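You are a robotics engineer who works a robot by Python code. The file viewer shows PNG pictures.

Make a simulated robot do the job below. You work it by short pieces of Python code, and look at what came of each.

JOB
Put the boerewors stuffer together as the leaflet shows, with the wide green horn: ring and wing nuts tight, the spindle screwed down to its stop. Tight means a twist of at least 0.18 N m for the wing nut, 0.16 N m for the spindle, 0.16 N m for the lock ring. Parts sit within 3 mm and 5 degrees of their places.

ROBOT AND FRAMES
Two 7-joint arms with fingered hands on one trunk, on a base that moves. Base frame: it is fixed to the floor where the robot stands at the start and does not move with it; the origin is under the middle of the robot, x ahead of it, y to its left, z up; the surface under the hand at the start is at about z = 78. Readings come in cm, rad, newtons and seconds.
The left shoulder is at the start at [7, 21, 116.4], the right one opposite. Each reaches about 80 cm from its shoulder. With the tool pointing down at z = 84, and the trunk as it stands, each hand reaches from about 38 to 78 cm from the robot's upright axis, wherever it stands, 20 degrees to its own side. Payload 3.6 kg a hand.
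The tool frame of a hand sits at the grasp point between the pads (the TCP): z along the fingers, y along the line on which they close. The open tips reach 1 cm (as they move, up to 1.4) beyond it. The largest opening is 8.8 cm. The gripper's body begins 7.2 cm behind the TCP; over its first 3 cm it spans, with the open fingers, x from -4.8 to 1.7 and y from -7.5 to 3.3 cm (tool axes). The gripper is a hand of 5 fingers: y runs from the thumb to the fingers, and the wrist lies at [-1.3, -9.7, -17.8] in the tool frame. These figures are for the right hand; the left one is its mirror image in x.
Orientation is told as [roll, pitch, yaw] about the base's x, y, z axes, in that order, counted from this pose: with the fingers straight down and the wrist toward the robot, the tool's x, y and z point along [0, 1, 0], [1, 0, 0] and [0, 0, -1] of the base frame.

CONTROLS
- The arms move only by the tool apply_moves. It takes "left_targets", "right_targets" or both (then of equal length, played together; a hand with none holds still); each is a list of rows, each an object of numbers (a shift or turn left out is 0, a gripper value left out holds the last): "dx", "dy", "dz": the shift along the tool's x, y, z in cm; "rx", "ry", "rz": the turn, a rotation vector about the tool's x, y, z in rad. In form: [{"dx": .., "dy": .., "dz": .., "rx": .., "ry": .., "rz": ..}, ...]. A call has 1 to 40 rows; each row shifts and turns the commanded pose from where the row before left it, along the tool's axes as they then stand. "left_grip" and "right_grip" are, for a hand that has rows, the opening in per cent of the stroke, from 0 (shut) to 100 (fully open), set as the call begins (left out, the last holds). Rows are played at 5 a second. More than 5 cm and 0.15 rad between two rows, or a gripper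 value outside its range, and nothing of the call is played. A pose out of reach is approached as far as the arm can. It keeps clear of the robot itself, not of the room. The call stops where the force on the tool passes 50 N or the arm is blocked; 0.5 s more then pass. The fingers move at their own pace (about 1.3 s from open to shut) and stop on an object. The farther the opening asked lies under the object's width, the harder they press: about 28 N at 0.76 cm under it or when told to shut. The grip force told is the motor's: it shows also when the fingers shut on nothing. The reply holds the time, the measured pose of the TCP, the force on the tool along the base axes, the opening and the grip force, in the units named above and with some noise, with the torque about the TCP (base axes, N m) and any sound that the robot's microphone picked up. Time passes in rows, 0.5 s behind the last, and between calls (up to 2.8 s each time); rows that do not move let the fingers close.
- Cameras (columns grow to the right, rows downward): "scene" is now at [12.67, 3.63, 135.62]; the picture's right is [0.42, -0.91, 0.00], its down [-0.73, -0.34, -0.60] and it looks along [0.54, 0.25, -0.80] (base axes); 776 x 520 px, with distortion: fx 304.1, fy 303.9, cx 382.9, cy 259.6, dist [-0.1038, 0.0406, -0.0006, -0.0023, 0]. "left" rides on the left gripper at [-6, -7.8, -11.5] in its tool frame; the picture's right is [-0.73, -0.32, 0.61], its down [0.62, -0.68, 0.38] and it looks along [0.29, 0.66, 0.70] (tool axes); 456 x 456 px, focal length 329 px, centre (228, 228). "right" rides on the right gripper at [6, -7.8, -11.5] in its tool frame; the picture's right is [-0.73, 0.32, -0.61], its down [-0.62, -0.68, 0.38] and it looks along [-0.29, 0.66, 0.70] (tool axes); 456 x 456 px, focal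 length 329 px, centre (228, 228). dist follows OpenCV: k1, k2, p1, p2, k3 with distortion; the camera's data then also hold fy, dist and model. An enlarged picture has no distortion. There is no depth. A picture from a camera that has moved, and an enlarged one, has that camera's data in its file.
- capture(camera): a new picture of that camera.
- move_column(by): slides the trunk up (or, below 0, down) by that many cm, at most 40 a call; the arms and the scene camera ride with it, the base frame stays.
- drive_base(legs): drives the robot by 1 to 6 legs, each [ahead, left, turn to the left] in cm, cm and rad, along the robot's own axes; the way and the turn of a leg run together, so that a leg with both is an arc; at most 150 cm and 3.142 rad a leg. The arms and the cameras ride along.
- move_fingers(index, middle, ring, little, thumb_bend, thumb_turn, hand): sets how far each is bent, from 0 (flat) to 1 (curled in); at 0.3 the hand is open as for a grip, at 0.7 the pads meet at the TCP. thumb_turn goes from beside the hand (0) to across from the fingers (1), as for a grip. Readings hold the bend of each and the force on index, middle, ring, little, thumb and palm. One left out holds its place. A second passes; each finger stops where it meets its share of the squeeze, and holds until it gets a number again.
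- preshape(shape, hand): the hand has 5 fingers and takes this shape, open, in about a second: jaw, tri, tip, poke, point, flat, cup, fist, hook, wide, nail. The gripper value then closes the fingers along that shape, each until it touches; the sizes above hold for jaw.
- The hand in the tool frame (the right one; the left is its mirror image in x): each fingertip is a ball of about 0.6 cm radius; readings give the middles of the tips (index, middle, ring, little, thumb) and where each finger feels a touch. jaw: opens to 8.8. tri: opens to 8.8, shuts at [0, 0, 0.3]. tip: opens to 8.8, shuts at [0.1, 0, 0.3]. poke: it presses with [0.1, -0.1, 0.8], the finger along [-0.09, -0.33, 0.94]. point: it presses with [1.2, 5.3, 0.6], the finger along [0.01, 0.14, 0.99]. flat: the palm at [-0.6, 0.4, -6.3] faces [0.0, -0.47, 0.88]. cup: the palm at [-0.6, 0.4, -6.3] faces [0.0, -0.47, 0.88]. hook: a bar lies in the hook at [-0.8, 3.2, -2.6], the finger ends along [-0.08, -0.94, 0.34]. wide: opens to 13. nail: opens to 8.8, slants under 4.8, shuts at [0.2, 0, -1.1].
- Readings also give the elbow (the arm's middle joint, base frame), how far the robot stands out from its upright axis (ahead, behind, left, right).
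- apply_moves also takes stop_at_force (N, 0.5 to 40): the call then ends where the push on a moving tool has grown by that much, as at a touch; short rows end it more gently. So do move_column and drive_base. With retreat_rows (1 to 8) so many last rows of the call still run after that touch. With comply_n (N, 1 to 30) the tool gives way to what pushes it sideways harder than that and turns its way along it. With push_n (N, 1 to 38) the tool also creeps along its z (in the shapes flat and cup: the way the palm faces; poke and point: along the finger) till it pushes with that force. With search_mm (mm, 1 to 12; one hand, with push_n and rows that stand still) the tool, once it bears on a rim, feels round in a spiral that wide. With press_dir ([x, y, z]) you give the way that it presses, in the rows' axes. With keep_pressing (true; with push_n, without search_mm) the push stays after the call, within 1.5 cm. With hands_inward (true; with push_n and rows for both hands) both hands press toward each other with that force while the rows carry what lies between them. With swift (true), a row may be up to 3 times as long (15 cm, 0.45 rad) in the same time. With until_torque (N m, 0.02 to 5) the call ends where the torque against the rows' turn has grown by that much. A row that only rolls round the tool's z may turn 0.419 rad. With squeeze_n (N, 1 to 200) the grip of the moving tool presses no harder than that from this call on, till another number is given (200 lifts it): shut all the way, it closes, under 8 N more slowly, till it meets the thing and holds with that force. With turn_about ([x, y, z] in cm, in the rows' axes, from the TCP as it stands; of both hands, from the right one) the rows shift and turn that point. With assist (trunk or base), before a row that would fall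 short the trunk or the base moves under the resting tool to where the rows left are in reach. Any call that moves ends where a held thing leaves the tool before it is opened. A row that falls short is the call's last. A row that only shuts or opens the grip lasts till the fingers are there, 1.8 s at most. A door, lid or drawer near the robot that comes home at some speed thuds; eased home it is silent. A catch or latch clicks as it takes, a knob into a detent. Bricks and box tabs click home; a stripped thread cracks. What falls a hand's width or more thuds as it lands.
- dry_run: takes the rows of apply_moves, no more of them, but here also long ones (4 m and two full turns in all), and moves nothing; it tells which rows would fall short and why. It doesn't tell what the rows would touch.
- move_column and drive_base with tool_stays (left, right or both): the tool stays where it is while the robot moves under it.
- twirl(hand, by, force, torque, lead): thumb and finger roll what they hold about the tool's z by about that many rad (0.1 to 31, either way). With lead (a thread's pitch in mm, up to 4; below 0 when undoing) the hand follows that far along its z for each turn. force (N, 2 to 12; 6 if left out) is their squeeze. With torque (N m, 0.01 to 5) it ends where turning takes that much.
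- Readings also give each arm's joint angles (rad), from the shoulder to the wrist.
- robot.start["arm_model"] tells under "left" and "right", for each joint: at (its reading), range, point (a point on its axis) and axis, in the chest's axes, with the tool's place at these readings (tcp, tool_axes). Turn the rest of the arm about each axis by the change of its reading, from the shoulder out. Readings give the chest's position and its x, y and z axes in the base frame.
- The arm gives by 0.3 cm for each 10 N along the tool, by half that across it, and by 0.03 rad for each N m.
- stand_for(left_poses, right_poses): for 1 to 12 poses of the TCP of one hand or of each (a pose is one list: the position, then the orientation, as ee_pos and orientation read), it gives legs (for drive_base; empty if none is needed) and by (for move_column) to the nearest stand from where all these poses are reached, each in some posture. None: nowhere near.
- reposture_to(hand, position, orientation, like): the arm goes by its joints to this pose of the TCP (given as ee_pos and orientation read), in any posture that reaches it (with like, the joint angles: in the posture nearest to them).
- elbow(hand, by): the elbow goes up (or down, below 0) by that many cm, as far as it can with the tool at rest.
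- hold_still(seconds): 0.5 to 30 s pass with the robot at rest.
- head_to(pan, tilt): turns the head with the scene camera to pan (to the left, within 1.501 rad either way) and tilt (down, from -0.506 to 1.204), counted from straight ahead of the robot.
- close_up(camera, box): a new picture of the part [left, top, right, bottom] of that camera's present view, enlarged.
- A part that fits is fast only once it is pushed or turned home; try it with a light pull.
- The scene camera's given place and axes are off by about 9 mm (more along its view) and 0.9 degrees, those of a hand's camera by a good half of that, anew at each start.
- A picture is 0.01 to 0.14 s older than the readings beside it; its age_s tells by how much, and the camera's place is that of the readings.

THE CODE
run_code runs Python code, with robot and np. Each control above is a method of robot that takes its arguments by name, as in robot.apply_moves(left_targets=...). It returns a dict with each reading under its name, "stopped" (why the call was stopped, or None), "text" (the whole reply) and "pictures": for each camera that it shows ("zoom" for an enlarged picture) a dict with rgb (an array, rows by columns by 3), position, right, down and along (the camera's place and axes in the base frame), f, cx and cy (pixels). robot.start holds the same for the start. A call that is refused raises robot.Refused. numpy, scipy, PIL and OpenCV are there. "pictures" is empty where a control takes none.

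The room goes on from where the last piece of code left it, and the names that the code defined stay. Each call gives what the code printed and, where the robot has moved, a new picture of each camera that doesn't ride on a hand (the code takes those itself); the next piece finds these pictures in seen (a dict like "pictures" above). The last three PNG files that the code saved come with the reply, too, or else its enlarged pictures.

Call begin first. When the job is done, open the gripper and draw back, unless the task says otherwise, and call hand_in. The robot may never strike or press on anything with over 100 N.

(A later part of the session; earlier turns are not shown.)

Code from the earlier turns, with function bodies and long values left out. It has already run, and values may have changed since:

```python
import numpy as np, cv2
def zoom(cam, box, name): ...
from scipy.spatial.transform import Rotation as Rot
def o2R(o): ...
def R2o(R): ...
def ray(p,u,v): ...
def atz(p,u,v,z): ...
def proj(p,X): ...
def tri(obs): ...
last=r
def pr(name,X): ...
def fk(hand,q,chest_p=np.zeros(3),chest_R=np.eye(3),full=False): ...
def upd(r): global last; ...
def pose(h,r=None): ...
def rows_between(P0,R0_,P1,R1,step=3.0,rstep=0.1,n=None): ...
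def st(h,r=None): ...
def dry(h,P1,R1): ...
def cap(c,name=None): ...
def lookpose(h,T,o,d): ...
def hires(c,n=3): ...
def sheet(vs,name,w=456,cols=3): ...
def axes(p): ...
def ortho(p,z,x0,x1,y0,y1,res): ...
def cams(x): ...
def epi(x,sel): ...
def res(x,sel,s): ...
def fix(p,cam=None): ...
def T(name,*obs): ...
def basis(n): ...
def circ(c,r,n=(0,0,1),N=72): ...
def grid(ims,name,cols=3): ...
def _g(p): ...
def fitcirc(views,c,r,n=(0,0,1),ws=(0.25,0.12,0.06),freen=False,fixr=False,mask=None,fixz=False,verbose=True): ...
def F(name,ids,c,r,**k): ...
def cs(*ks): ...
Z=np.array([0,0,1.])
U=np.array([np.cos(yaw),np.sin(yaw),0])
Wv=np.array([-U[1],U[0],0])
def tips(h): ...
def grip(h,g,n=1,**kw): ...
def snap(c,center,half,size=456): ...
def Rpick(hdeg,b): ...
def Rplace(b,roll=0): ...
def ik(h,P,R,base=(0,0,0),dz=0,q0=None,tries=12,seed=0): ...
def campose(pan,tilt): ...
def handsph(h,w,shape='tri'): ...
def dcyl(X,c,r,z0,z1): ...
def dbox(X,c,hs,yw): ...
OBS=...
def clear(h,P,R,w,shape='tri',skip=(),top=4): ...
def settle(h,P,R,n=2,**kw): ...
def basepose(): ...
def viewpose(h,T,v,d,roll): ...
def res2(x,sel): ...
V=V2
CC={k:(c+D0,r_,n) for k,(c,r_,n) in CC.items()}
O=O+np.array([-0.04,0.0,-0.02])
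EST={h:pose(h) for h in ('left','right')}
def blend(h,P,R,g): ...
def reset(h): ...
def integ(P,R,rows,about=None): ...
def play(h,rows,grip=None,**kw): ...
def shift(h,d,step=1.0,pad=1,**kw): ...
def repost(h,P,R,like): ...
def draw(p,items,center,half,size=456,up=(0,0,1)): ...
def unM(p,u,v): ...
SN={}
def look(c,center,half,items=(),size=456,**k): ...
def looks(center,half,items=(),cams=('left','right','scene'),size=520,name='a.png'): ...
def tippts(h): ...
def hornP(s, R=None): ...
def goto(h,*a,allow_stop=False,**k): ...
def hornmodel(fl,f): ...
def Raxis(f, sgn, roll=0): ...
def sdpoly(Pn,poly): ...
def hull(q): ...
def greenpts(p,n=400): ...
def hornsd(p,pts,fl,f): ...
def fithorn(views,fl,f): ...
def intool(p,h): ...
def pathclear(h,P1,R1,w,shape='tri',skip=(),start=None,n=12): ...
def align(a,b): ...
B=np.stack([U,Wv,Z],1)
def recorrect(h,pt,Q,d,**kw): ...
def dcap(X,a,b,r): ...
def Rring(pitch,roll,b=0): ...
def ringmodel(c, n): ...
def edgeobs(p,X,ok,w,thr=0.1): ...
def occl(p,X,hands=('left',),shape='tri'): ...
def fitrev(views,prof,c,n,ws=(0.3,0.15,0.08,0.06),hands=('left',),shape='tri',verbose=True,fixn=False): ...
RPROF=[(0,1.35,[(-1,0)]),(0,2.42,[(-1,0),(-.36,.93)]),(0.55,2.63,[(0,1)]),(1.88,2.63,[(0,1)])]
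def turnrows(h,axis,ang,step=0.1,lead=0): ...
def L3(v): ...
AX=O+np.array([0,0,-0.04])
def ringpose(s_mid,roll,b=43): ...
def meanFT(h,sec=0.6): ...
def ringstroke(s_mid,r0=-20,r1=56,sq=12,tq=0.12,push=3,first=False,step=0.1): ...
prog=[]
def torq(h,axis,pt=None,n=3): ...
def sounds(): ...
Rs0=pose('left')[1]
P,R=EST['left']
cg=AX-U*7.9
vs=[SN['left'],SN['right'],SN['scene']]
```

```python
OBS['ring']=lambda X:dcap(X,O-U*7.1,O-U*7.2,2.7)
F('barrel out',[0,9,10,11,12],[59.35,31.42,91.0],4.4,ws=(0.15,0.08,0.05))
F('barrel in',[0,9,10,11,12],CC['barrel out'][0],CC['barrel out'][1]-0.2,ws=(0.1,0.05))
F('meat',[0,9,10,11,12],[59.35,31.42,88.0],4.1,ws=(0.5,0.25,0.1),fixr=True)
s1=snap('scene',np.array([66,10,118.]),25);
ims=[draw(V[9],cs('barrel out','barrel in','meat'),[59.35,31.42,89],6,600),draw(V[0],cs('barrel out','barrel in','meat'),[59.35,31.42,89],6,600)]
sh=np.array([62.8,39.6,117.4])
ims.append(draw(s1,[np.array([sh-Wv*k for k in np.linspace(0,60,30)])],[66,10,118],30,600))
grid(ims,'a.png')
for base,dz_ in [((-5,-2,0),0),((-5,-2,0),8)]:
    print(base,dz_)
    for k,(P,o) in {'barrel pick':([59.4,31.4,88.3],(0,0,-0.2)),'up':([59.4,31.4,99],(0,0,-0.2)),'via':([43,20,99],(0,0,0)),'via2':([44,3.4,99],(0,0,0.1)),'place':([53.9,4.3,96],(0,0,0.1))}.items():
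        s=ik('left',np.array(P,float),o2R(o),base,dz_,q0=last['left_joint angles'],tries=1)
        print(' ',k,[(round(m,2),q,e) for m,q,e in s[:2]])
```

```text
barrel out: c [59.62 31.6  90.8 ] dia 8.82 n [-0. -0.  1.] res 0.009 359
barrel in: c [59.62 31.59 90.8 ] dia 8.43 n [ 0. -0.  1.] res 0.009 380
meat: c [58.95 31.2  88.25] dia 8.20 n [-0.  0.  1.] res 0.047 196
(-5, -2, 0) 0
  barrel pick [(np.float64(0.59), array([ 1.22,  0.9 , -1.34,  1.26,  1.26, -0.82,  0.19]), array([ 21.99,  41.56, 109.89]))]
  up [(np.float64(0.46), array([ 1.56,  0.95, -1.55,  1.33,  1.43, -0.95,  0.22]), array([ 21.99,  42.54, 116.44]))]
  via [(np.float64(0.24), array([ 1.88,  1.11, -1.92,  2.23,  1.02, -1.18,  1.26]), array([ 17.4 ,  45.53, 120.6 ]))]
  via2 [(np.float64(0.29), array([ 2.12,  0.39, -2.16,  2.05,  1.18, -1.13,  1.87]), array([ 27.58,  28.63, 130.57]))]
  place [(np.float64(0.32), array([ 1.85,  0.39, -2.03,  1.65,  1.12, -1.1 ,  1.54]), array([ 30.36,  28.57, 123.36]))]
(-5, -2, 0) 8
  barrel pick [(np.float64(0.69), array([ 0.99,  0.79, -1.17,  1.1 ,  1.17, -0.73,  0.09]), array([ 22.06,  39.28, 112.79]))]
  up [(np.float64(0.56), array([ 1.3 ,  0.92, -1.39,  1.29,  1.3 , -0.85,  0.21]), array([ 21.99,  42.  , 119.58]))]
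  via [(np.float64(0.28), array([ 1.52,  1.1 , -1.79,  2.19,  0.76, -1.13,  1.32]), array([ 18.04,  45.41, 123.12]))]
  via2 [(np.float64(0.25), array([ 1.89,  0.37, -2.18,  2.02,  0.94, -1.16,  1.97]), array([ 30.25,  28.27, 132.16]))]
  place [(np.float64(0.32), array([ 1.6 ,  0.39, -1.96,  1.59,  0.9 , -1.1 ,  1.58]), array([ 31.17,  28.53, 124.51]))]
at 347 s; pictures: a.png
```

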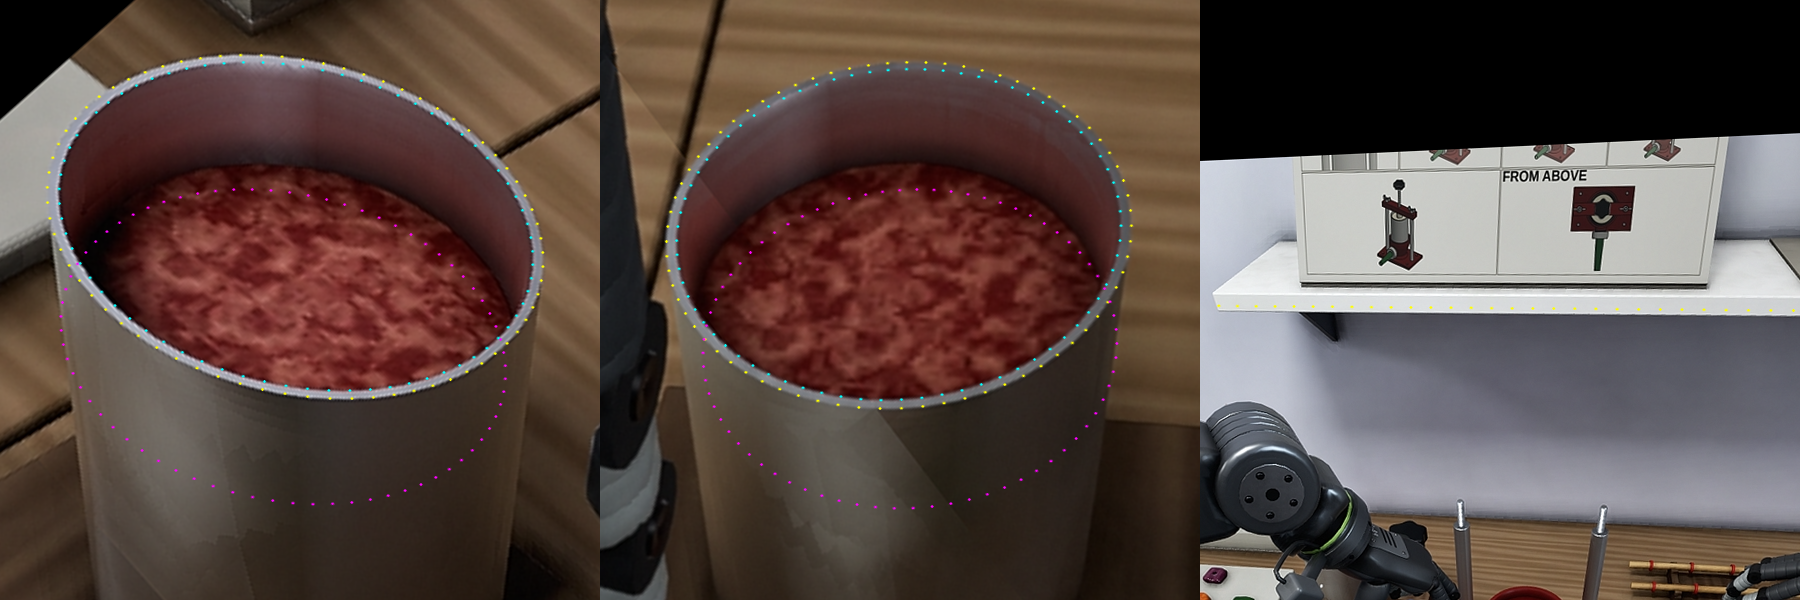

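```python
BC=np.array([59.62,31.6,90.8])
OBS['barrel']=lambda X:dcyl(X,BC,4.4,78,90.8)
goto('right',EST['right'][0]+[-3,-4,0],EST['right'][1],quiet=True)
upd(robot.move_column(by=5));print(last['stopped'])
upd(robot.drive_base(legs=[[5,3,0]]));print(last['stopped'],last['robot x, y, heading']);reset('left');reset('right')
Pv,Rv=viewpose('right',(55,4,92),(0.33,0.88,-0.3),43,0.1);print(Pv,clear('right',Pv,Rv,8.8,'jaw',top=2))
goto('right',Pv,Rv)
upd(robot.preshape(shape='wide',hand='left'));tips('left')
for g in (100,80,66):
    play('left',[{}]*3,grip=g);tips('left')
play('left',[{}]*3,grip=88);tips('left')
cap('right','a.png');
```

```text
None
None [-7.87, -2.28, 0.006]
[ 50.86 -24.37 100.12] [('tray', 15.16, 20), ('shelf', 15.84, 17)]
right: P=[ 50.78 -24.61 100.19] o=[0.117, -0.646, 1.1] F=[-0.4, -0.2, 0.5] T=[-0.01, -0.01, -0.01] w=8.76 gf=0.0 ff=[0.0, 0.1, 0.0, 0.0, 0.0, 0.0] q=[ 1.11  0.99 -1.28  1.27 -0.43  0.91  1.67] elbow=[16.46, -47.03, 113.77] t=352.4 stopped=None ["right joints allow a turn about the tool's z of: [0.873, -0.524]"] 
   est err [-0.02 -0.07  0.02]
wide 12.84 [0.13, 0.17, 0.2, 0.12, 0.0, 1.0] [[-0.48, 6.98, -1.18], [0.9, 6.77, -0.91], [2.3, 6.31, -0.88], [4.0, 5.88, -2.53], [0.1, -7.05, -1.25]]
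wide 12.95 [0.13, 0.15, 0.12, 0.0, 0.0, 1.0] [[-0.48, 6.98, -1.18], [0.89, 7.07, -1.09], [2.27, 7.23, -1.37], [3.77, 6.5, -3.16], [0.07, -7.11, -1.32]]
wide 10.48 [0.25, 0.25, 0.24, 0.17, 0.0, 1.0] [[-0.56, 5.72, -0.18], [0.86, 5.78, -0.29], [2.35, 6.0, -0.49], [3.65, 5.61, -2.14], [0.01, -5.81, -0.24]]
wide 8.3 [0.32, 0.31, 0.31, 0.3, 0.34, 0.97] [[-0.55, 4.82, 0.33], [0.83, 4.9, 0.3], [2.34, 4.89, -0.02], [3.76, 4.79, -1.65], [0.04, -4.98, 0.08]]
wide 11.35 [0.21, 0.21, 0.19, 0.11, 0.0, 1.0] [[-0.48, 6.22, -0.62], [0.85, 6.29, -0.47], [2.3, 6.42, -0.86], [3.7, 6.01, -2.52], [-0.05, -6.28, -0.65]]
at 359 s; pictures: scene, a.png
```

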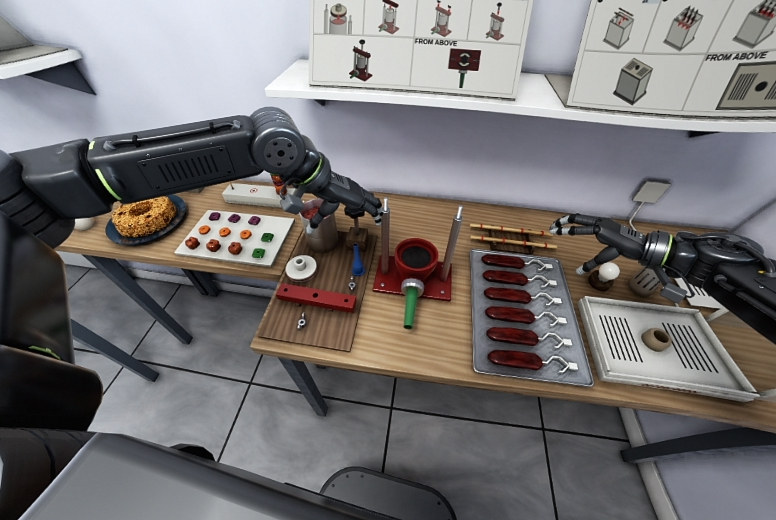

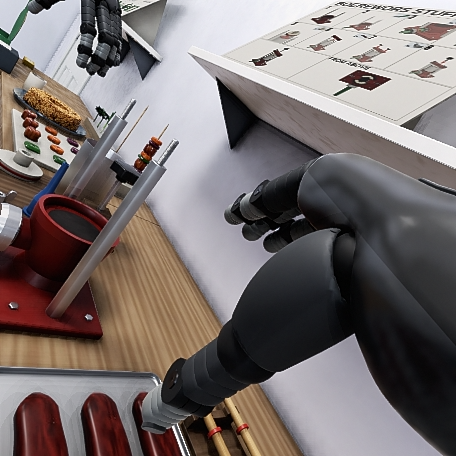

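```python
Rb=o2R([0,0,-0.1]);Pb=np.array([BC[0],BC[1],89.1])-Rb@[0.4,-0.1,0]
print(clear('left',Pb,Rb,11.3,'jaw',top=5))
goto('left',[45,27,100],Rb,step=2,pad=0)
goto('left',Pb+[0,0,6],Rb,step=2,pad=0)
goto('left',Pb,Rb,step=1,stop_at_force=3)
looks(BC,8,[circ(BC,4.4)]+tippts('left'),size=600)
```

```text
[('barrel', 1.06, 20), ('knob', 5.64, 3), ('piston', 6.55, 20), ('skewer', 7.85, 32), ('holder', 7.95, 0)]
left: P=[ 45.03  26.9  100.05] o=[-0.004, -0.004, -0.1] F=[0.2, -0.7, -0.3] T=[0.0, 0.0, 0.03] w=11.35 gf=0.2 ff=[0.0, 0.0, 0.0, 0.0, 0.0, 0.1] q=[ 1.58  1.22 -1.71  1.98  1.06 -0.96  0.83] elbow=[12.06, 47.13, 121.15] t=361.2 stopped=None ["left joints allow a turn about the tool's z of: [1.745, -1.745]"] 
   est err [ 0.02 -0.05  0.02]
left: P=[59.6  31.2  95.07] o=[-0.003, -0.004, -0.101] F=[-0.1, 0.1, 0.2] T=[-0.01, 0.02, -0.03] w=11.35 gf=0.1 ff=[0.0, 0.0, 0.0, 0.0, 0.1, 0.0] q=[ 1.44  0.82 -1.66  1.14  1.37 -0.74  0.32] elbow=[21.46, 39.59, 118.49] t=363.6 stopped=None ["left joints allow a turn about the tool's z of: [0.698, -1.571]"] 
   est err [-0.04  0.   -0.01]
left: P=[59.63 31.2  89.04] o=[0.004, -0.002, -0.101] F=[-0.5, -1.0, -0.4] T=[0.0, 0.02, 0.01] w=11.35 gf=0.1 ff=[0.1, 0.0, 0.1, 0.0, 0.0, 0.0] q=[ 1.32  0.76 -1.65  1.03  1.35 -0.63  0.29] elbow=[22.1, 38.18, 115.72] t=366.9 stopped=None ["left joints allow a turn about the tool's z of: [0.0, -1.396]"] 
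   est err [-0.01  0.   -0.02]
at 367 s; pictures: scene, a.png
```

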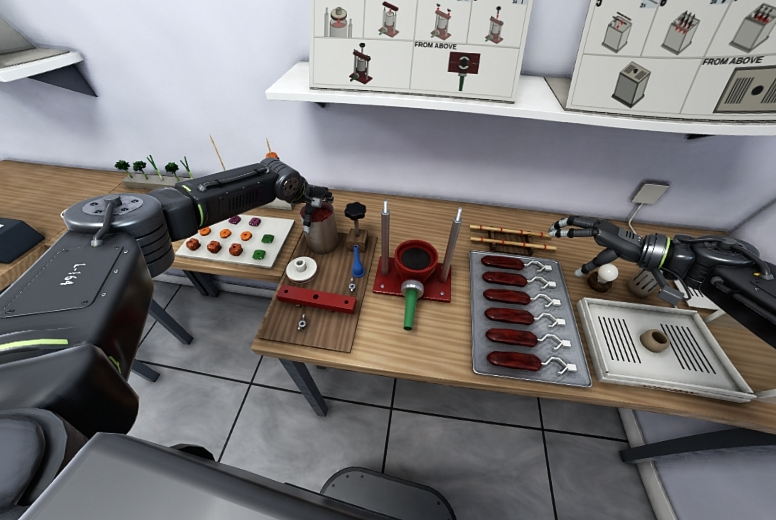

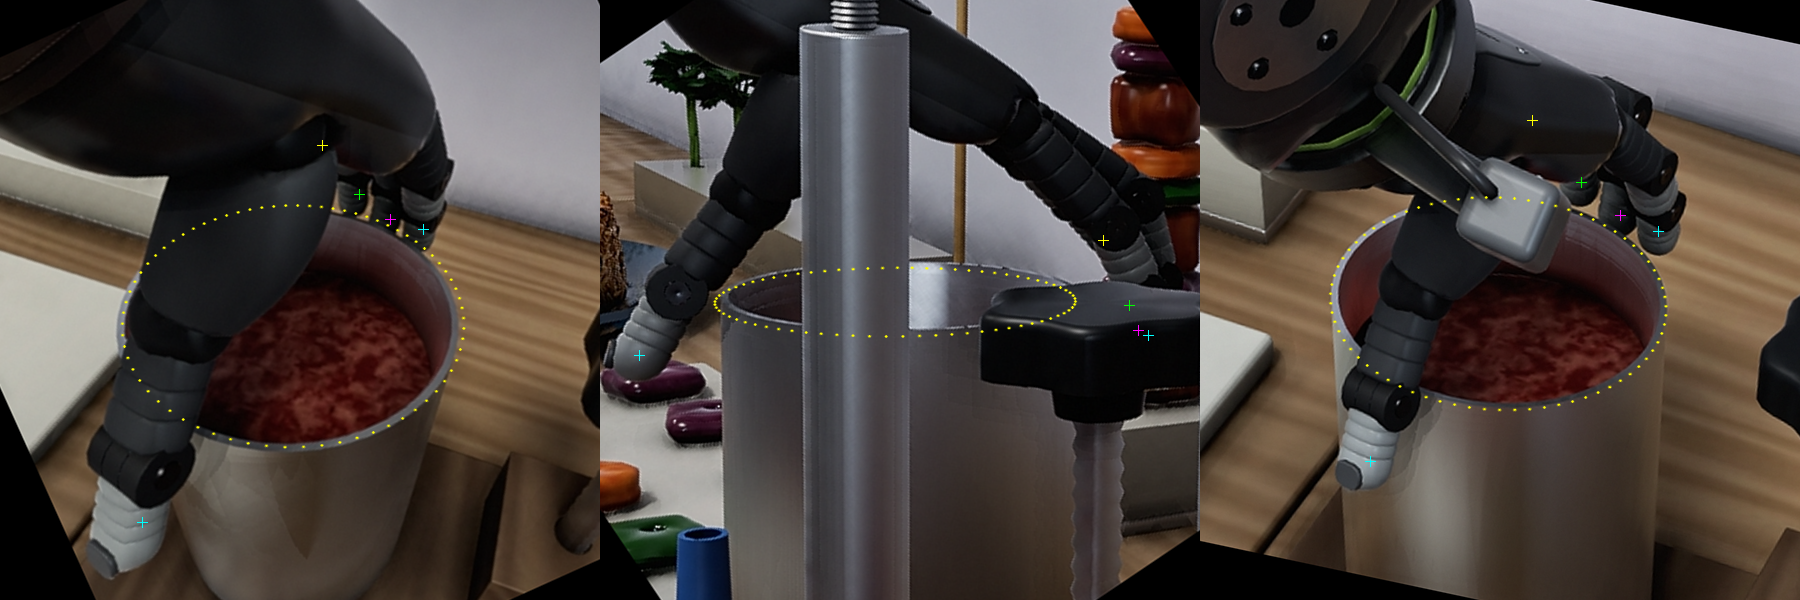

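```python
play('left',[{}]*3,grip=0,squeeze_n=10);st('left');tips('left')
play('left',[{}]*2,grip=0,squeeze_n=26);st('left');tips('left')
ff=last['left_finger forces']
if ff[4]>15:
    goto('left',Pb+[0,0,0.9],Rb,step=0.3,pad=3);tips('left')
    ims=[look('left',BC+[0,0,.6],6,[circ(BC+[0,0,.6],4.4)],600)]
    upd(robot.hold_still(seconds=5));st('left')
    ims+=[look('left',BC+[0,0,.6],6,[circ(BC+[0,0,.6],4.4)],600),look('scene',BC-[0,0,4],10,[circ(BC+[0,0,.6],4.4),circ(BC-[0,0,11.4],4.4)],600)]
    grid(ims,'a.png')
```

```text
left: P=[59.52 31.09 89.1 ] o=[0.007, 0.002, -0.103] F=[-1.3, 0.1, 1.6] T=[0.0, 0.11, -0.06] w=8.28 gf=9.5 ff=[7.7, 3.9, 0.2, 0.0, 16.0, 0.0] q=[ 1.32  0.76 -1.65  1.03  1.35 -0.64  0.29] elbow=[22.1, 38.18, 115.72] t=368.9 stopped=None ["left joints allow a turn about the tool's z of: [0.0, -1.396]"] {'left_mean force': [-0.12, -0.25, 0.73], 'left_touch': [[-0.46, 4.42, -1.78], [0.91, 4.41, 0.33], [2.1, 4.1, 0.0], None, [-0.14, -4.24, -1.68]]}
wide 8.28 [0.3, 0.32, 0.35, 0.36, 0.36, 0.97] [[-0.53, 5.06, 0.12], [0.87, 4.75, 0.25], [2.3, 4.51, -0.06], [3.54, 4.48, -1.49], [0.09, -5.04, 0.05]]
left: P=[59.56 31.05 89.14] o=[0.006, 0.0, -0.1] F=[-2.8, 1.1, 2.8] T=[0.05, -0.06, 0.01] w=8.05 gf=26.2 ff=[16.7, 9.4, 2.7, 0.1, 32.9, 0.0] q=[ 1.32  0.76 -1.65  1.03  1.35 -0.64  0.29] elbow=[22.1, 38.18, 115.72] t=369.7 stopped=None ["left joints allow a turn about the tool's z of: [0.0, -1.396]"] {'left_mean force': [-2.97, -0.06, 2.42], 'left_touch': [[-0.46, 4.4, -1.73], [0.87, 4.63, 0.28], [2.23, 4.14, 0.06], None, [-0.17, -4.09, -1.72]]}
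wide 8.05 [0.32, 0.32, 0.35, 0.36, 0.38, 0.97] [[-0.54, 5.03, 0.08], [0.87, 4.75, 0.25], [2.3, 4.51, -0.06], [3.54, 4.48, -1.49], [-0.18, -4.61, 0.28]]
left: P=[59.81 31.27 89.63] o=[-0.002, 0.005, -0.103] F=[-0.4, 0.4, -8.4] T=[-0.01, 0.02, -0.02] w=8.42 gf=26.0 ff=[16.8, 10.1, 4.3, 0.0, 31.4, 0.0] q=[ 1.33  0.76 -1.64  1.03  1.37 -0.65  0.28] elbow=[22.39, 38.05, 116.23] t=371.1 stopped=None ["left joints allow a turn about the tool's z of: [0.698, -1.396]"] {'left_mean force': [-0.04, -0.17, -8.4], 'left_touch': [[-0.5, 4.53, -1.58], [0.87, 4.47, 0.41], [2.14, 4.25, 0.02], None, [-0.13, -4.07, -1.61]]}
   est err [ 0.04  0.02 -0.11]
wide 8.42 [0.32, 0.31, 0.35, 0.36, 0.38, 0.98] [[-0.58, 4.9, 0.08], [0.81, 4.89, 0.4], [2.3, 4.51, -0.06], [3.54, 4.48, -1.49], [-0.04, -4.86, 0.29]]
left: P=[59.81 31.28 89.62] o=[-0.002, 0.005, -0.103] F=[-0.7, -0.6, -8.9] T=[0.01, 0.02, -0.01] w=8.4 gf=25.3 ff=[19.8, 10.7, 5.3, 0.0, 34.9, 0.1] q=[ 1.33  0.76 -1.64  1.03  1.37 -0.65  0.28] elbow=[22.39, 38.05, 116.23] t=376.1 stopped=None  {'left_mean force': [-0.14, -0.06, -8.39], 'left_touch': [[-0.44, 4.47, -1.59], [0.93, 4.51, 0.42], [2.15, 4.14, -0.07], None, [-0.11, -4.05, -1.62]]}
at 376 s; pictures: scene, a.png
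```

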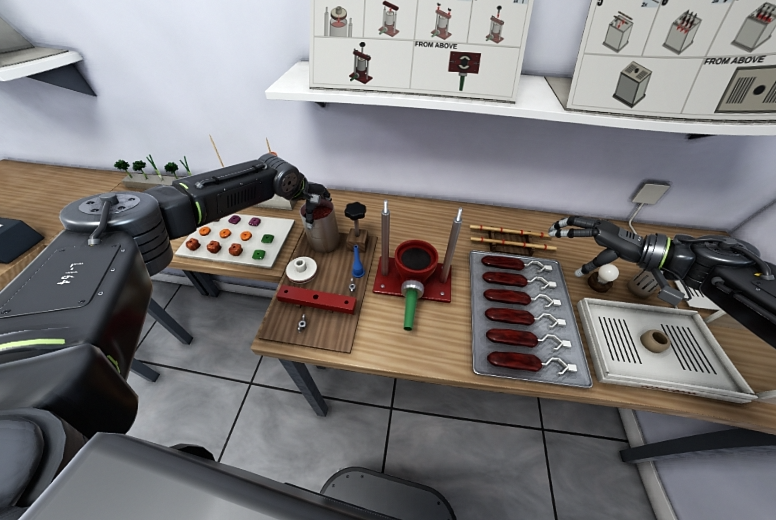

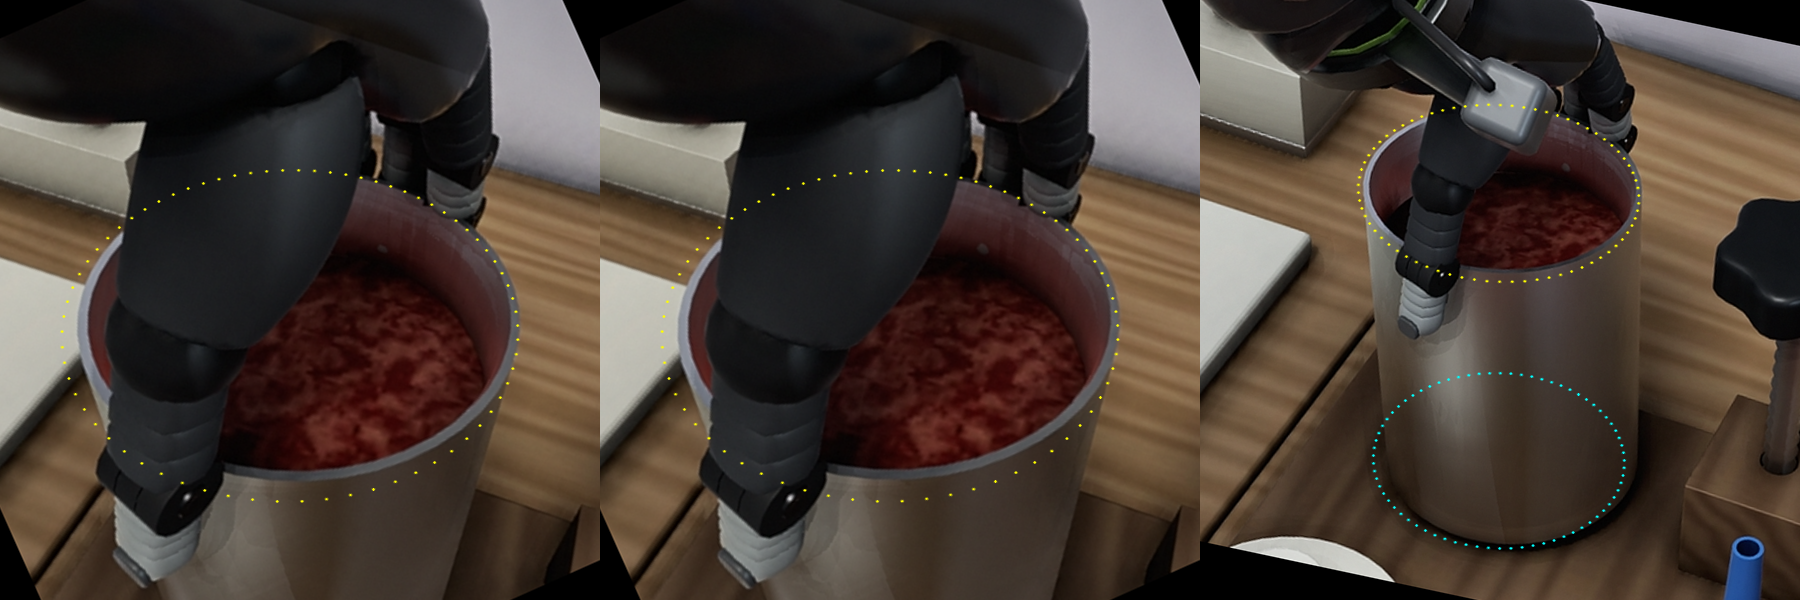

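```python
P,R=pose('left')
def rimfit(views,c0,n=Z,freen=True):
    return fitcirc(views,c0,4.41,n,ws=(0.25,0.12,0.06),fixr=True,freen=freen,mask=lambda p,X:occl(p,X,('left',),'jaw'))
c0=BC+[0.3,0,0.5]
a=snap('left',c0,6);ra=rimfit([a],c0,freen=False)
upd(robot.hold_still(seconds=10));st('left')
b=snap('left',c0,6);rb=rimfit([b],c0,freen=False)
g1=cv2.cvtColor(a['rgb'],cv2.COLOR_RGB2GRAY).astype(np.float32);g2=cv2.cvtColor(b['rgb'],cv2.COLOR_RGB2GRAY).astype(np.float32)
u=proj(a,c0+[1.5,-1,-2.5])[0].astype(int);sl=(slice(u[1]-50,u[1]+50),slice(u[0]-50,u[0]+50))
print('meat shift px',cv2.phaseCorrelate(g1[sl],g2[sl]),'px/cm',a['f']/np.linalg.norm(c0-a['position']))
s=snap('scene',c0-[0,0,5],9);rt_=snap('right',c0-[0,0,5],9)
c1,_,n1=rimfit([b,s,rt_],rb[0])
it=[circ(c1,4.41,n1),circ(c1-12*n1,4.41,n1)]
grid([draw(b,it,c0,6,600),draw(rt_,it,c0-[0,0,5],9,600),draw(s,it,c0-[0,0,5],9,600)],'a.png')
```

```text
c [60.29 31.83 90.87] dia 8.82 n [0. 0. 1.] res 0.015 46
left: P=[59.81 31.28 89.62] o=[-0.002, 0.003, -0.103] F=[0.5, 0.0, -7.1] T=[-0.03, 0.01, 0.01] w=8.38 gf=26.1 ff=[19.1, 10.8, 5.0, 0.1, 34.9, 0.1] q=[ 1.33  0.76 -1.64  1.03  1.37 -0.65  0.28] elbow=[22.39, 38.05, 116.23] t=386.1 stopped=None  {'left_mean force': [-0.04, 0.01, -8.37], 'left_touch': [[-0.51, 4.52, -1.5], [0.88, 4.57, 0.4], [2.05, 4.15, 0.08], None, [-0.09, -4.15, -1.6]]}
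c [60.42 31.81 90.69] dia 8.82 n [0. 0. 1.] res 0.015 43
meat shift px ((1.2242448906655525, 0.5316700952254223), 1.0086942985534668) px/cm 37.70288426668893
c [60.62 31.95 90.71] dia 8.82 n [-0.01 -0.02  1.  ] res 0.021 102
at 386 s; pictures: scene, a.png
```

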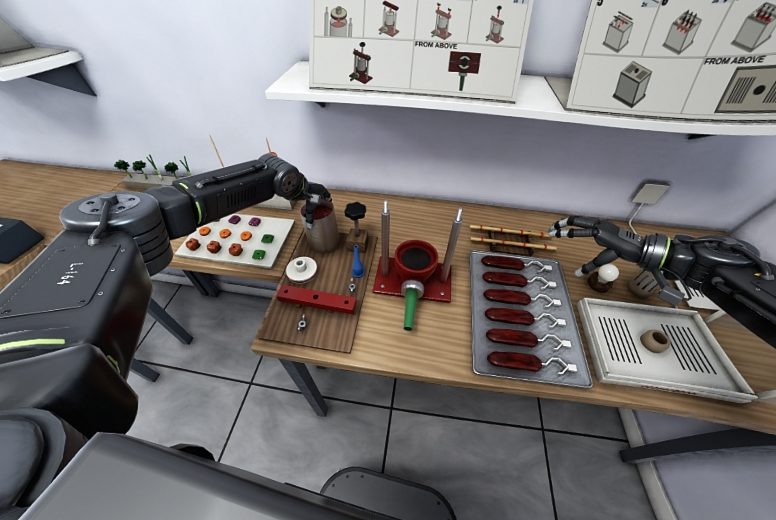

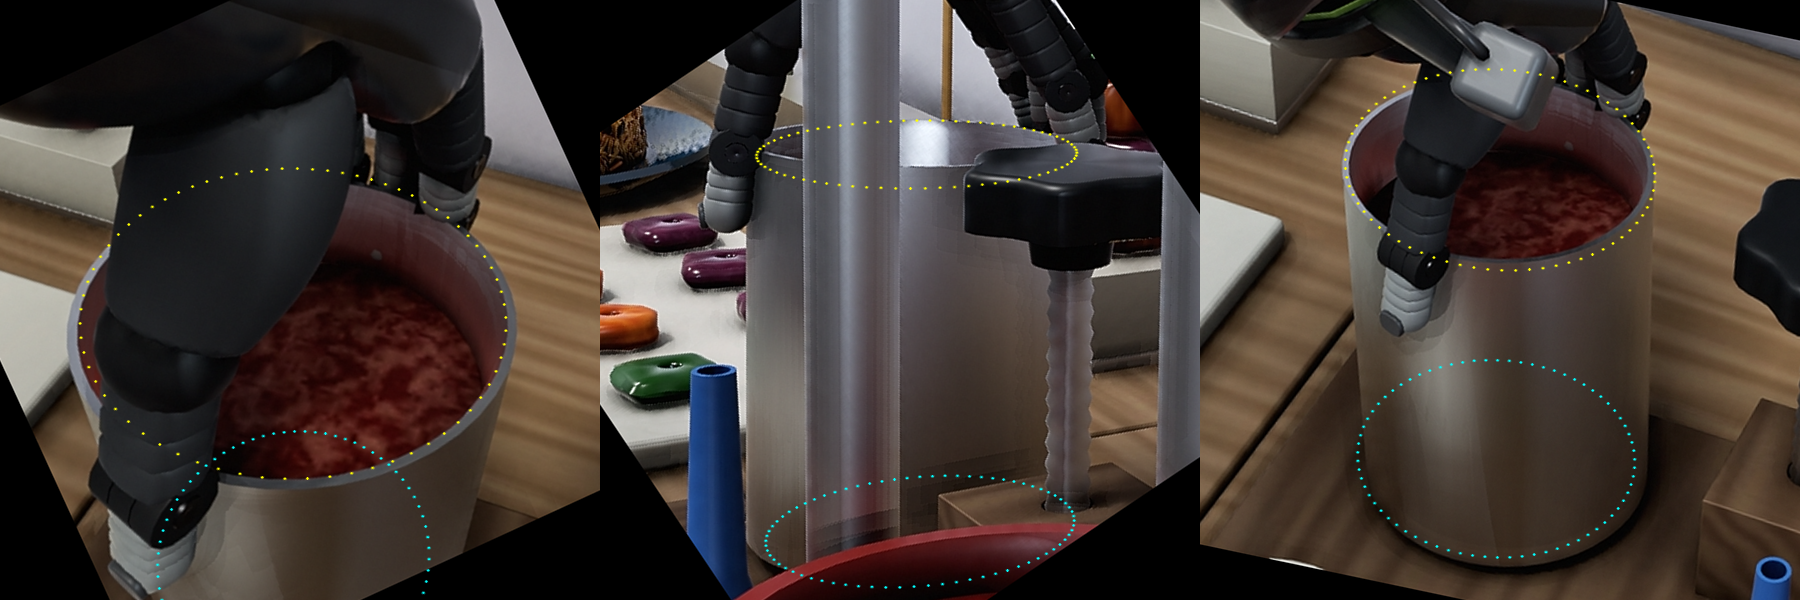

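```python
reset('left')
bt=np.array([0.35,0.2,-1.6])   # rim centre in tool (first guess)
Rb2=o2R([0,0,0.095])
def barP(c,R=Rb2): return np.array(c,float)-R@bt
Ws=[(barP([60,31.6,101.8],Rb),Rb),(barP([44,27,101.8],Rb),Rb),(barP([43,3.25,101.8]),Rb2),(barP([O[0],O[1],100.7]),Rb2)]
prev=EST['left'];rows=[]
for w in Ws:
    print(pathclear('left',*w,8.8,'jaw',start=prev,skip=('barrel',)));rows+=rows_between(*prev,*w,5,.11);prev=w
t=robot.dry_run(left_targets=rows)['text'];print(len(rows),t)
assert t.startswith('every row')
for w in Ws:
    goto('left',*w,step=1.5,check=False,pad=0)
play('left',[{}]*3)
del OBS['barrel']
top=np.array([O[0],O[1],100.7])
it=[circ(top,4.41),circ(top-12*Z,4.41),circ([O[0],O[1],87.67],5.21)]
looks([O[0],O[1],94],9,it,size=600)
```

```text
('knob', 5.76, 3)
('shelf', 6.44, 36)
('postL', 2.21, 2)
('postL', 2.57, 16)
15 every row is in reach
left fingertips at the last pose, as now bent (base frame): [[58.7, 3.8, 99.3], [58.4, 5.1, 99.0], [58.0, 6.5, 99.3], [57.8, 7.8, 100.9], [49.0, 3.3, 99.2]]
left: P=[ 59.63  31.22 100.46] o=[-0.002, 0.005, -0.103] F=[-0.4, 0.1, -7.6] T=[0.01, -0.01, 0.03] w=8.35 gf=25.5 ff=[20.0, 10.4, 5.1, 0.0, 34.6, 0.0] q=[ 1.51  0.85 -1.58  1.18  1.37 -0.87  0.3 ] elbow=[21.41, 40.21, 120.59] t=389.0 stopped=None ["left joints allow a turn about the tool's z of: [0.873, -1.571]"] {'left_touch': [[-0.49, 4.61, -1.59], [0.85, 4.53, 0.43], [2.15, 4.16, 0.09], None, [-0.13, -4.04, -1.63]]}
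   est err [-0.07 -0.03  0.13]
left: P=[ 43.85  26.49 100.46] o=[0.001, 0.003, -0.097] F=[0.2, -0.6, -8.3] T=[-0.01, 0.01, -0.03] w=8.36 gf=26.3 ff=[18.9, 10.3, 5.2, 0.0, 34.5, 0.0] q=[ 1.48  1.24 -1.58  2.04  1.03 -1.03  0.84] elbow=[11.47, 47.04, 120.59] t=392.0 stopped=None ["left joints allow a turn about the tool's z of: [1.745, -1.571]"] {'left_touch': [[-0.47, 4.57, -1.49], [0.93, 4.52, 0.38], [2.11, 4.18, 0.12], None, [-0.09, -4.06, -1.61]]}
   est err [ 0.04 -0.09  0.13]
left: P=[ 42.91   2.63 100.27] o=[0.003, -0.007, 0.095] F=[0.4, -0.5, -7.8] T=[-0.01, -0.01, -0.01] w=8.35 gf=25.8 ff=[19.5, 9.8, 4.8, 0.0, 33.7, 0.0] q=[ 1.91  0.41 -2.05  1.99  1.03 -1.23  1.83] elbow=[26.51, 29.26, 129.9] t=395.7 stopped=None ["left joints allow a turn about the tool's z of: [0.873, -1.396]"] {'left_touch': [[-0.49, 4.48, -1.39], [0.91, 4.49, 0.37], [2.2, 4.22, 0.08], None, [-0.1, -4.07, -1.55]]}
   est err [ 0.04 -0.13  0.04]
left: P=[53.75  4.07 99.16] o=[0.0, 0.001, 0.097] F=[0.1, 0.5, -8.4] T=[0.0, 0.01, -0.01] w=7.83 gf=26.2 ff=[16.7, 9.3, 4.0, 0.0, 29.9, 0.0] q=[ 1.82  0.35 -2.06  1.53  1.13 -1.03  1.5 ] elbow=[28.06, 27.32, 127.57] t=398.6 stopped=None ["left joints allow a turn about the tool's z of: [1.92, -1.222]"] {'left_touch': [[-0.51, 4.32, -1.24], [0.83, 4.41, 0.31], [2.08, 4.12, 0.08], None, [0.03, -4.18, -1.16]]}
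   est err [0.03 0.08 0.03]
at 399 s; pictures: scene, a.png
```

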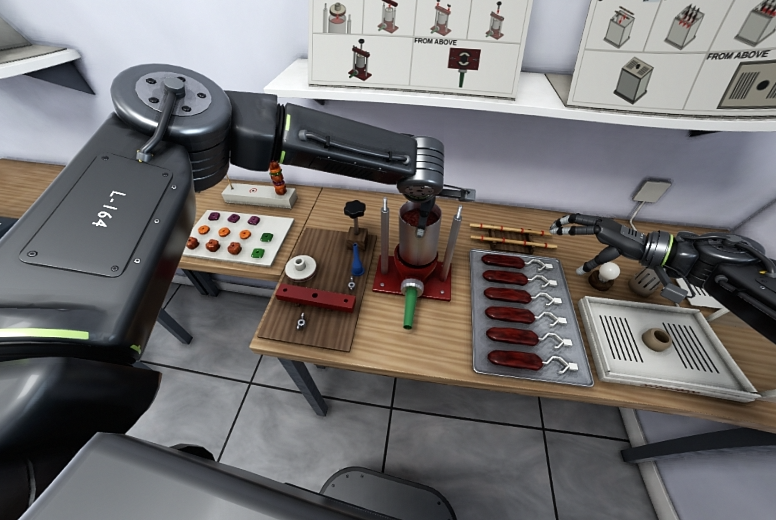

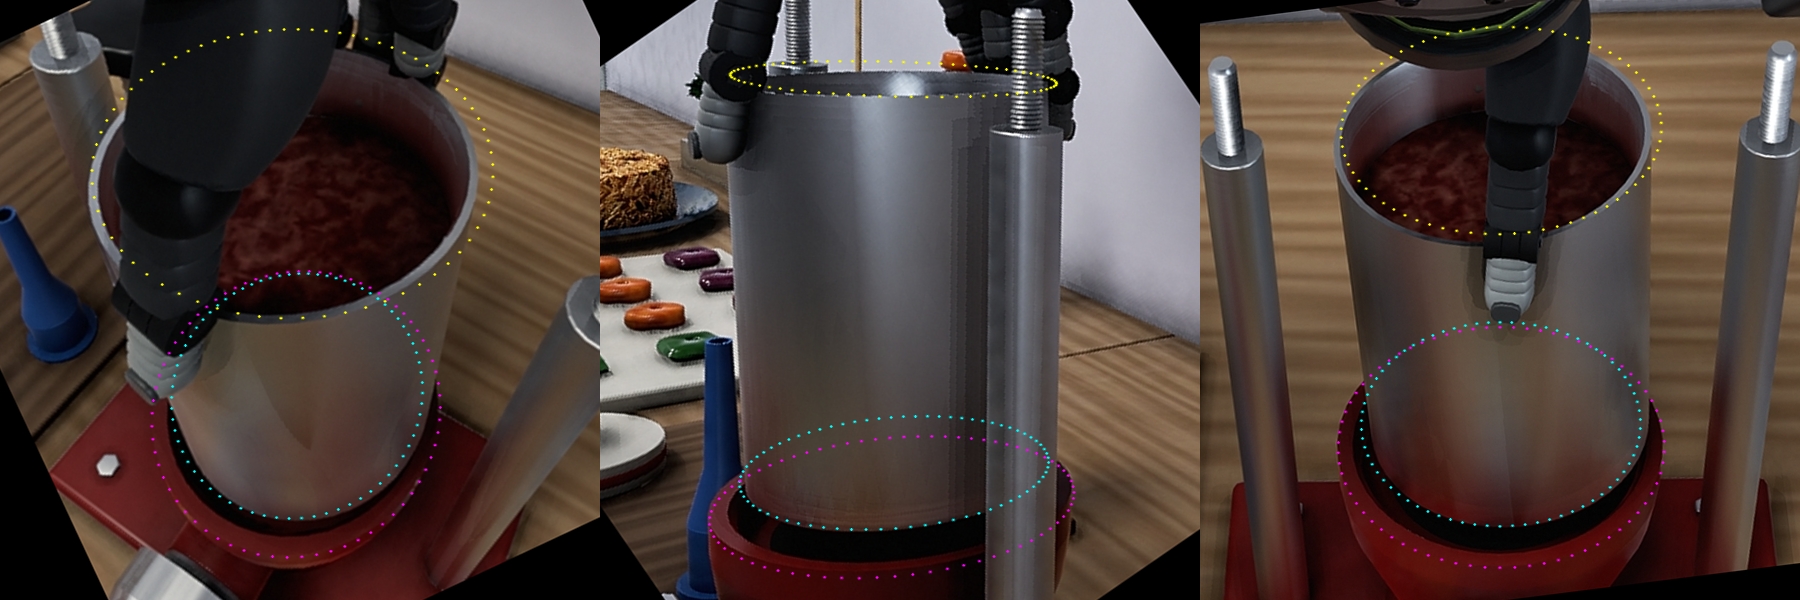

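```python
nb=Z*12+Wv*0.4-U*0.1;nb/=np.linalg.norm(nb)
bot=np.array([O[0],O[1],88.4])-0.2*Wv+0.1*U
recorrect('left',bot,align(nb,Z),0.2*Wv-0.1*U,pad=0)
shift('left',-2.6*Z,step=0.3,stop_at_force=6,pad=2);st('left')
top=np.array([O[0],O[1],98.5])
it=[circ(top,4.41),circ(top-12*Z,4.41),circ([O[0],O[1],87.67],5.21)]
looks([O[0],O[1],93],9,it,size=600)
```

```text
left: P=[53.85  3.87 99.13] o=[0.033, 0.01, 0.097] F=[-0.4, -0.7, -8.2] T=[0.0, 0.01, 0.0] w=7.83 gf=26.1 ff=[16.7, 9.0, 4.0, 0.0, 29.7, 0.0] q=[ 1.82  0.32 -2.06  1.51  1.16 -1.05  1.47] elbow=[28.28, 26.24, 127.49] t=400.2 stopped=None ["left joints allow a turn about the tool's z of: [1.92, -1.047]"] {'left_touch': [[-0.55, 4.31, -1.34], [0.92, 4.37, 0.38], [2.04, 4.09, 0.11], None, [-0.03, -4.18, -1.21]]}
   est err [0.04 0.01 0.  ]
left: P=[53.75  3.88 97.13] o=[0.035, 0.013, 0.095] F=[0.6, -1.4, -4.7] T=[0.02, 0.05, 0.03] w=7.82 gf=26.1 ff=[16.4, 9.1, 4.2, 0.0, 29.5, 0.1] q=[ 1.78  0.31 -2.07  1.5   1.12 -1.04  1.49] elbow=[28.87, 26.49, 125.99] t=402.6 stopped=stopped in row 9 (left hand): the force on the tool changed by as much as was asked; the commanded pose now lies on the row's line, as far along as the tool got ["left joints allow a turn about the tool's z of: [1.92, -1.047]", "stopped in row 9 (left hand): the force on the tool changed by as much as was asked; the commanded pose now lies on the row's line, as far along as the tool got"] {'left_touch': [[-0.43, 4.34, -1.36], [0.9, 4.34, 0.43], [2.03, 4.08, 0.12], None, [-0.12, -4.19, -1.16]]}
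at 403 s; pictures: scene, a.png
```

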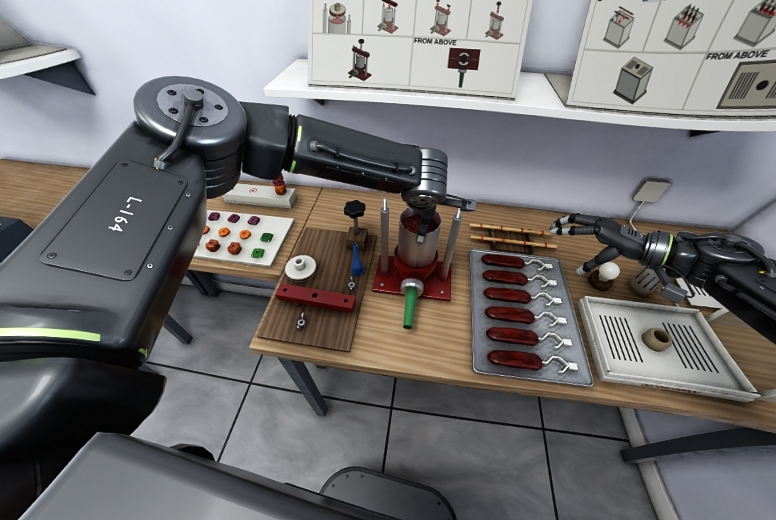

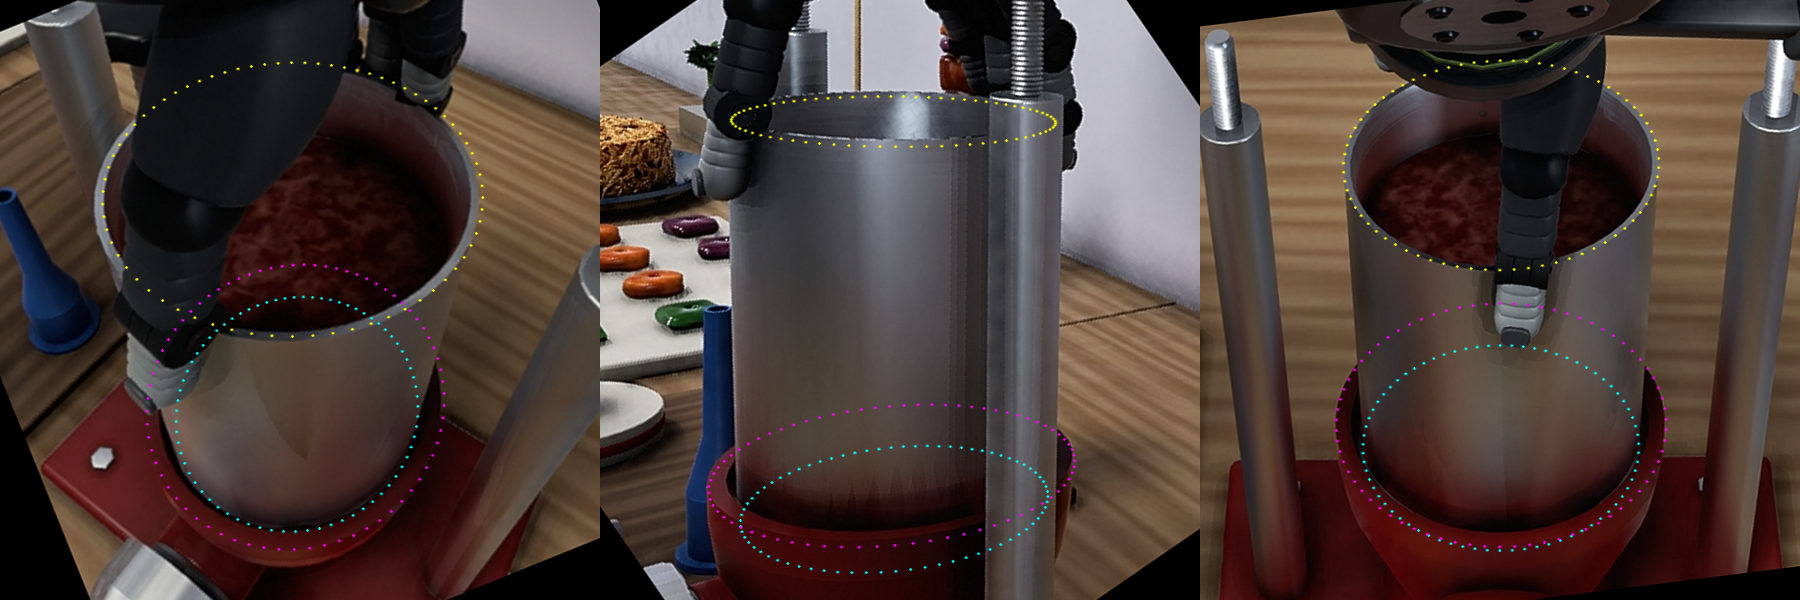

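```python
shift('left',-0.2*Z,step=0.1,pad=3);st('left')
play('left',[{}]*4,grip=86);st('left')
P,R=EST['left']
goto('left',P+[0,0,6],R,step=1.5,stop_at_force=4,pad=0)
goto('left',[42,10,106],o2R([0,0.1,-0.2]),step=2)
OBS['barrel']=lambda X:dcyl(X,O,4.4,86,98.5)
looks([O[0],O[1],93],9,it,size=600)
vs=[SN['left'],SN['right'],SN['scene']]
c1,r1,n1=fitcirc(vs,top,4.41,Z,ws=(0.2,0.1,0.06),fixr=True,freen=True);print((c1-O)@B)
```

```text
left: P=[53.74  3.86 97.11] o=[0.035, 0.013, 0.097] F=[0.8, -0.1, -1.7] T=[0.04, 0.06, 0.0] w=7.82 gf=25.8 ff=[16.6, 9.3, 4.2, 0.0, 29.7, 0.1] q=[ 1.78  0.31 -2.07  1.49  1.11 -1.04  1.49] elbow=[28.31, 26.15, 126.19] t=403.8 stopped=None ["left joints allow a turn about the tool's z of: [1.92, -1.047]"] {'left_mean force': [1.06, 0.28, -2.24], 'left_touch': [[-0.45, 4.37, -1.34], [0.95, 4.42, 0.37], [2.07, 4.09, 0.05], None, [-0.15, -4.2, -1.23]]}
left: P=[53.72  3.84 97.15] o=[0.035, 0.011, 0.095] F=[-0.2, 0.5, -0.8] T=[-0.03, 0.0, -0.01] w=11.29 gf=0.0 ff=[0.1, 0.0, 0.0, 0.0, 0.0, 0.0] q=[ 1.78  0.31 -2.07  1.5   1.11 -1.04  1.49] elbow=[28.44, 26.0, 126.48] t=406.9 stopped=None ["left joints allow a turn about the tool's z of: [1.92, -1.047]"] {'left_mean force': [-0.13, 0.12, -1.03]}
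left: P=[ 53.62   3.86 103.13] o=[0.034, 0.011, 0.096] F=[0.6, -1.3, -0.9] T=[-0.01, -0.01, -0.03] w=11.29 gf=0.1 ff=[0.0, 0.1, 0.0, 0.1, 0.0, 0.0] q=[ 1.87  0.34 -2.01  1.52  1.21 -1.11  1.41] elbow=[27.5, 26.93, 129.08] t=409.7 stopped=None ["left joints allow a turn about the tool's z of: [1.92, -1.047]"] 
   est err [-0.04 -0.    0.04]
left: P=[ 41.92  10.02 106.1 ] o=[-0.001, 0.094, -0.199] F=[-0.1, -0.3, 0.0] T=[-0.01, 0.03, 0.0] w=11.29 gf=0.0 ff=[0.0, 0.1, 0.0, 0.1, 0.0, 0.1] q=[ 2.03  0.76 -2.    2.06  1.29 -1.07  1.19] elbow=[21.02, 38.39, 131.13] t=411.8 stopped=None ["left joints allow a turn about the tool's z of: [1.92, -1.571]"] 
   est err [-0.04  0.01  0.05]
c [53.73  4.41 98.6 ] dia 8.82 n [ 0.03 -0.    1.  ] res 0.019 211
[-0.12  0.15 15.05]
at 412 s; pictures: scene, a.png
```

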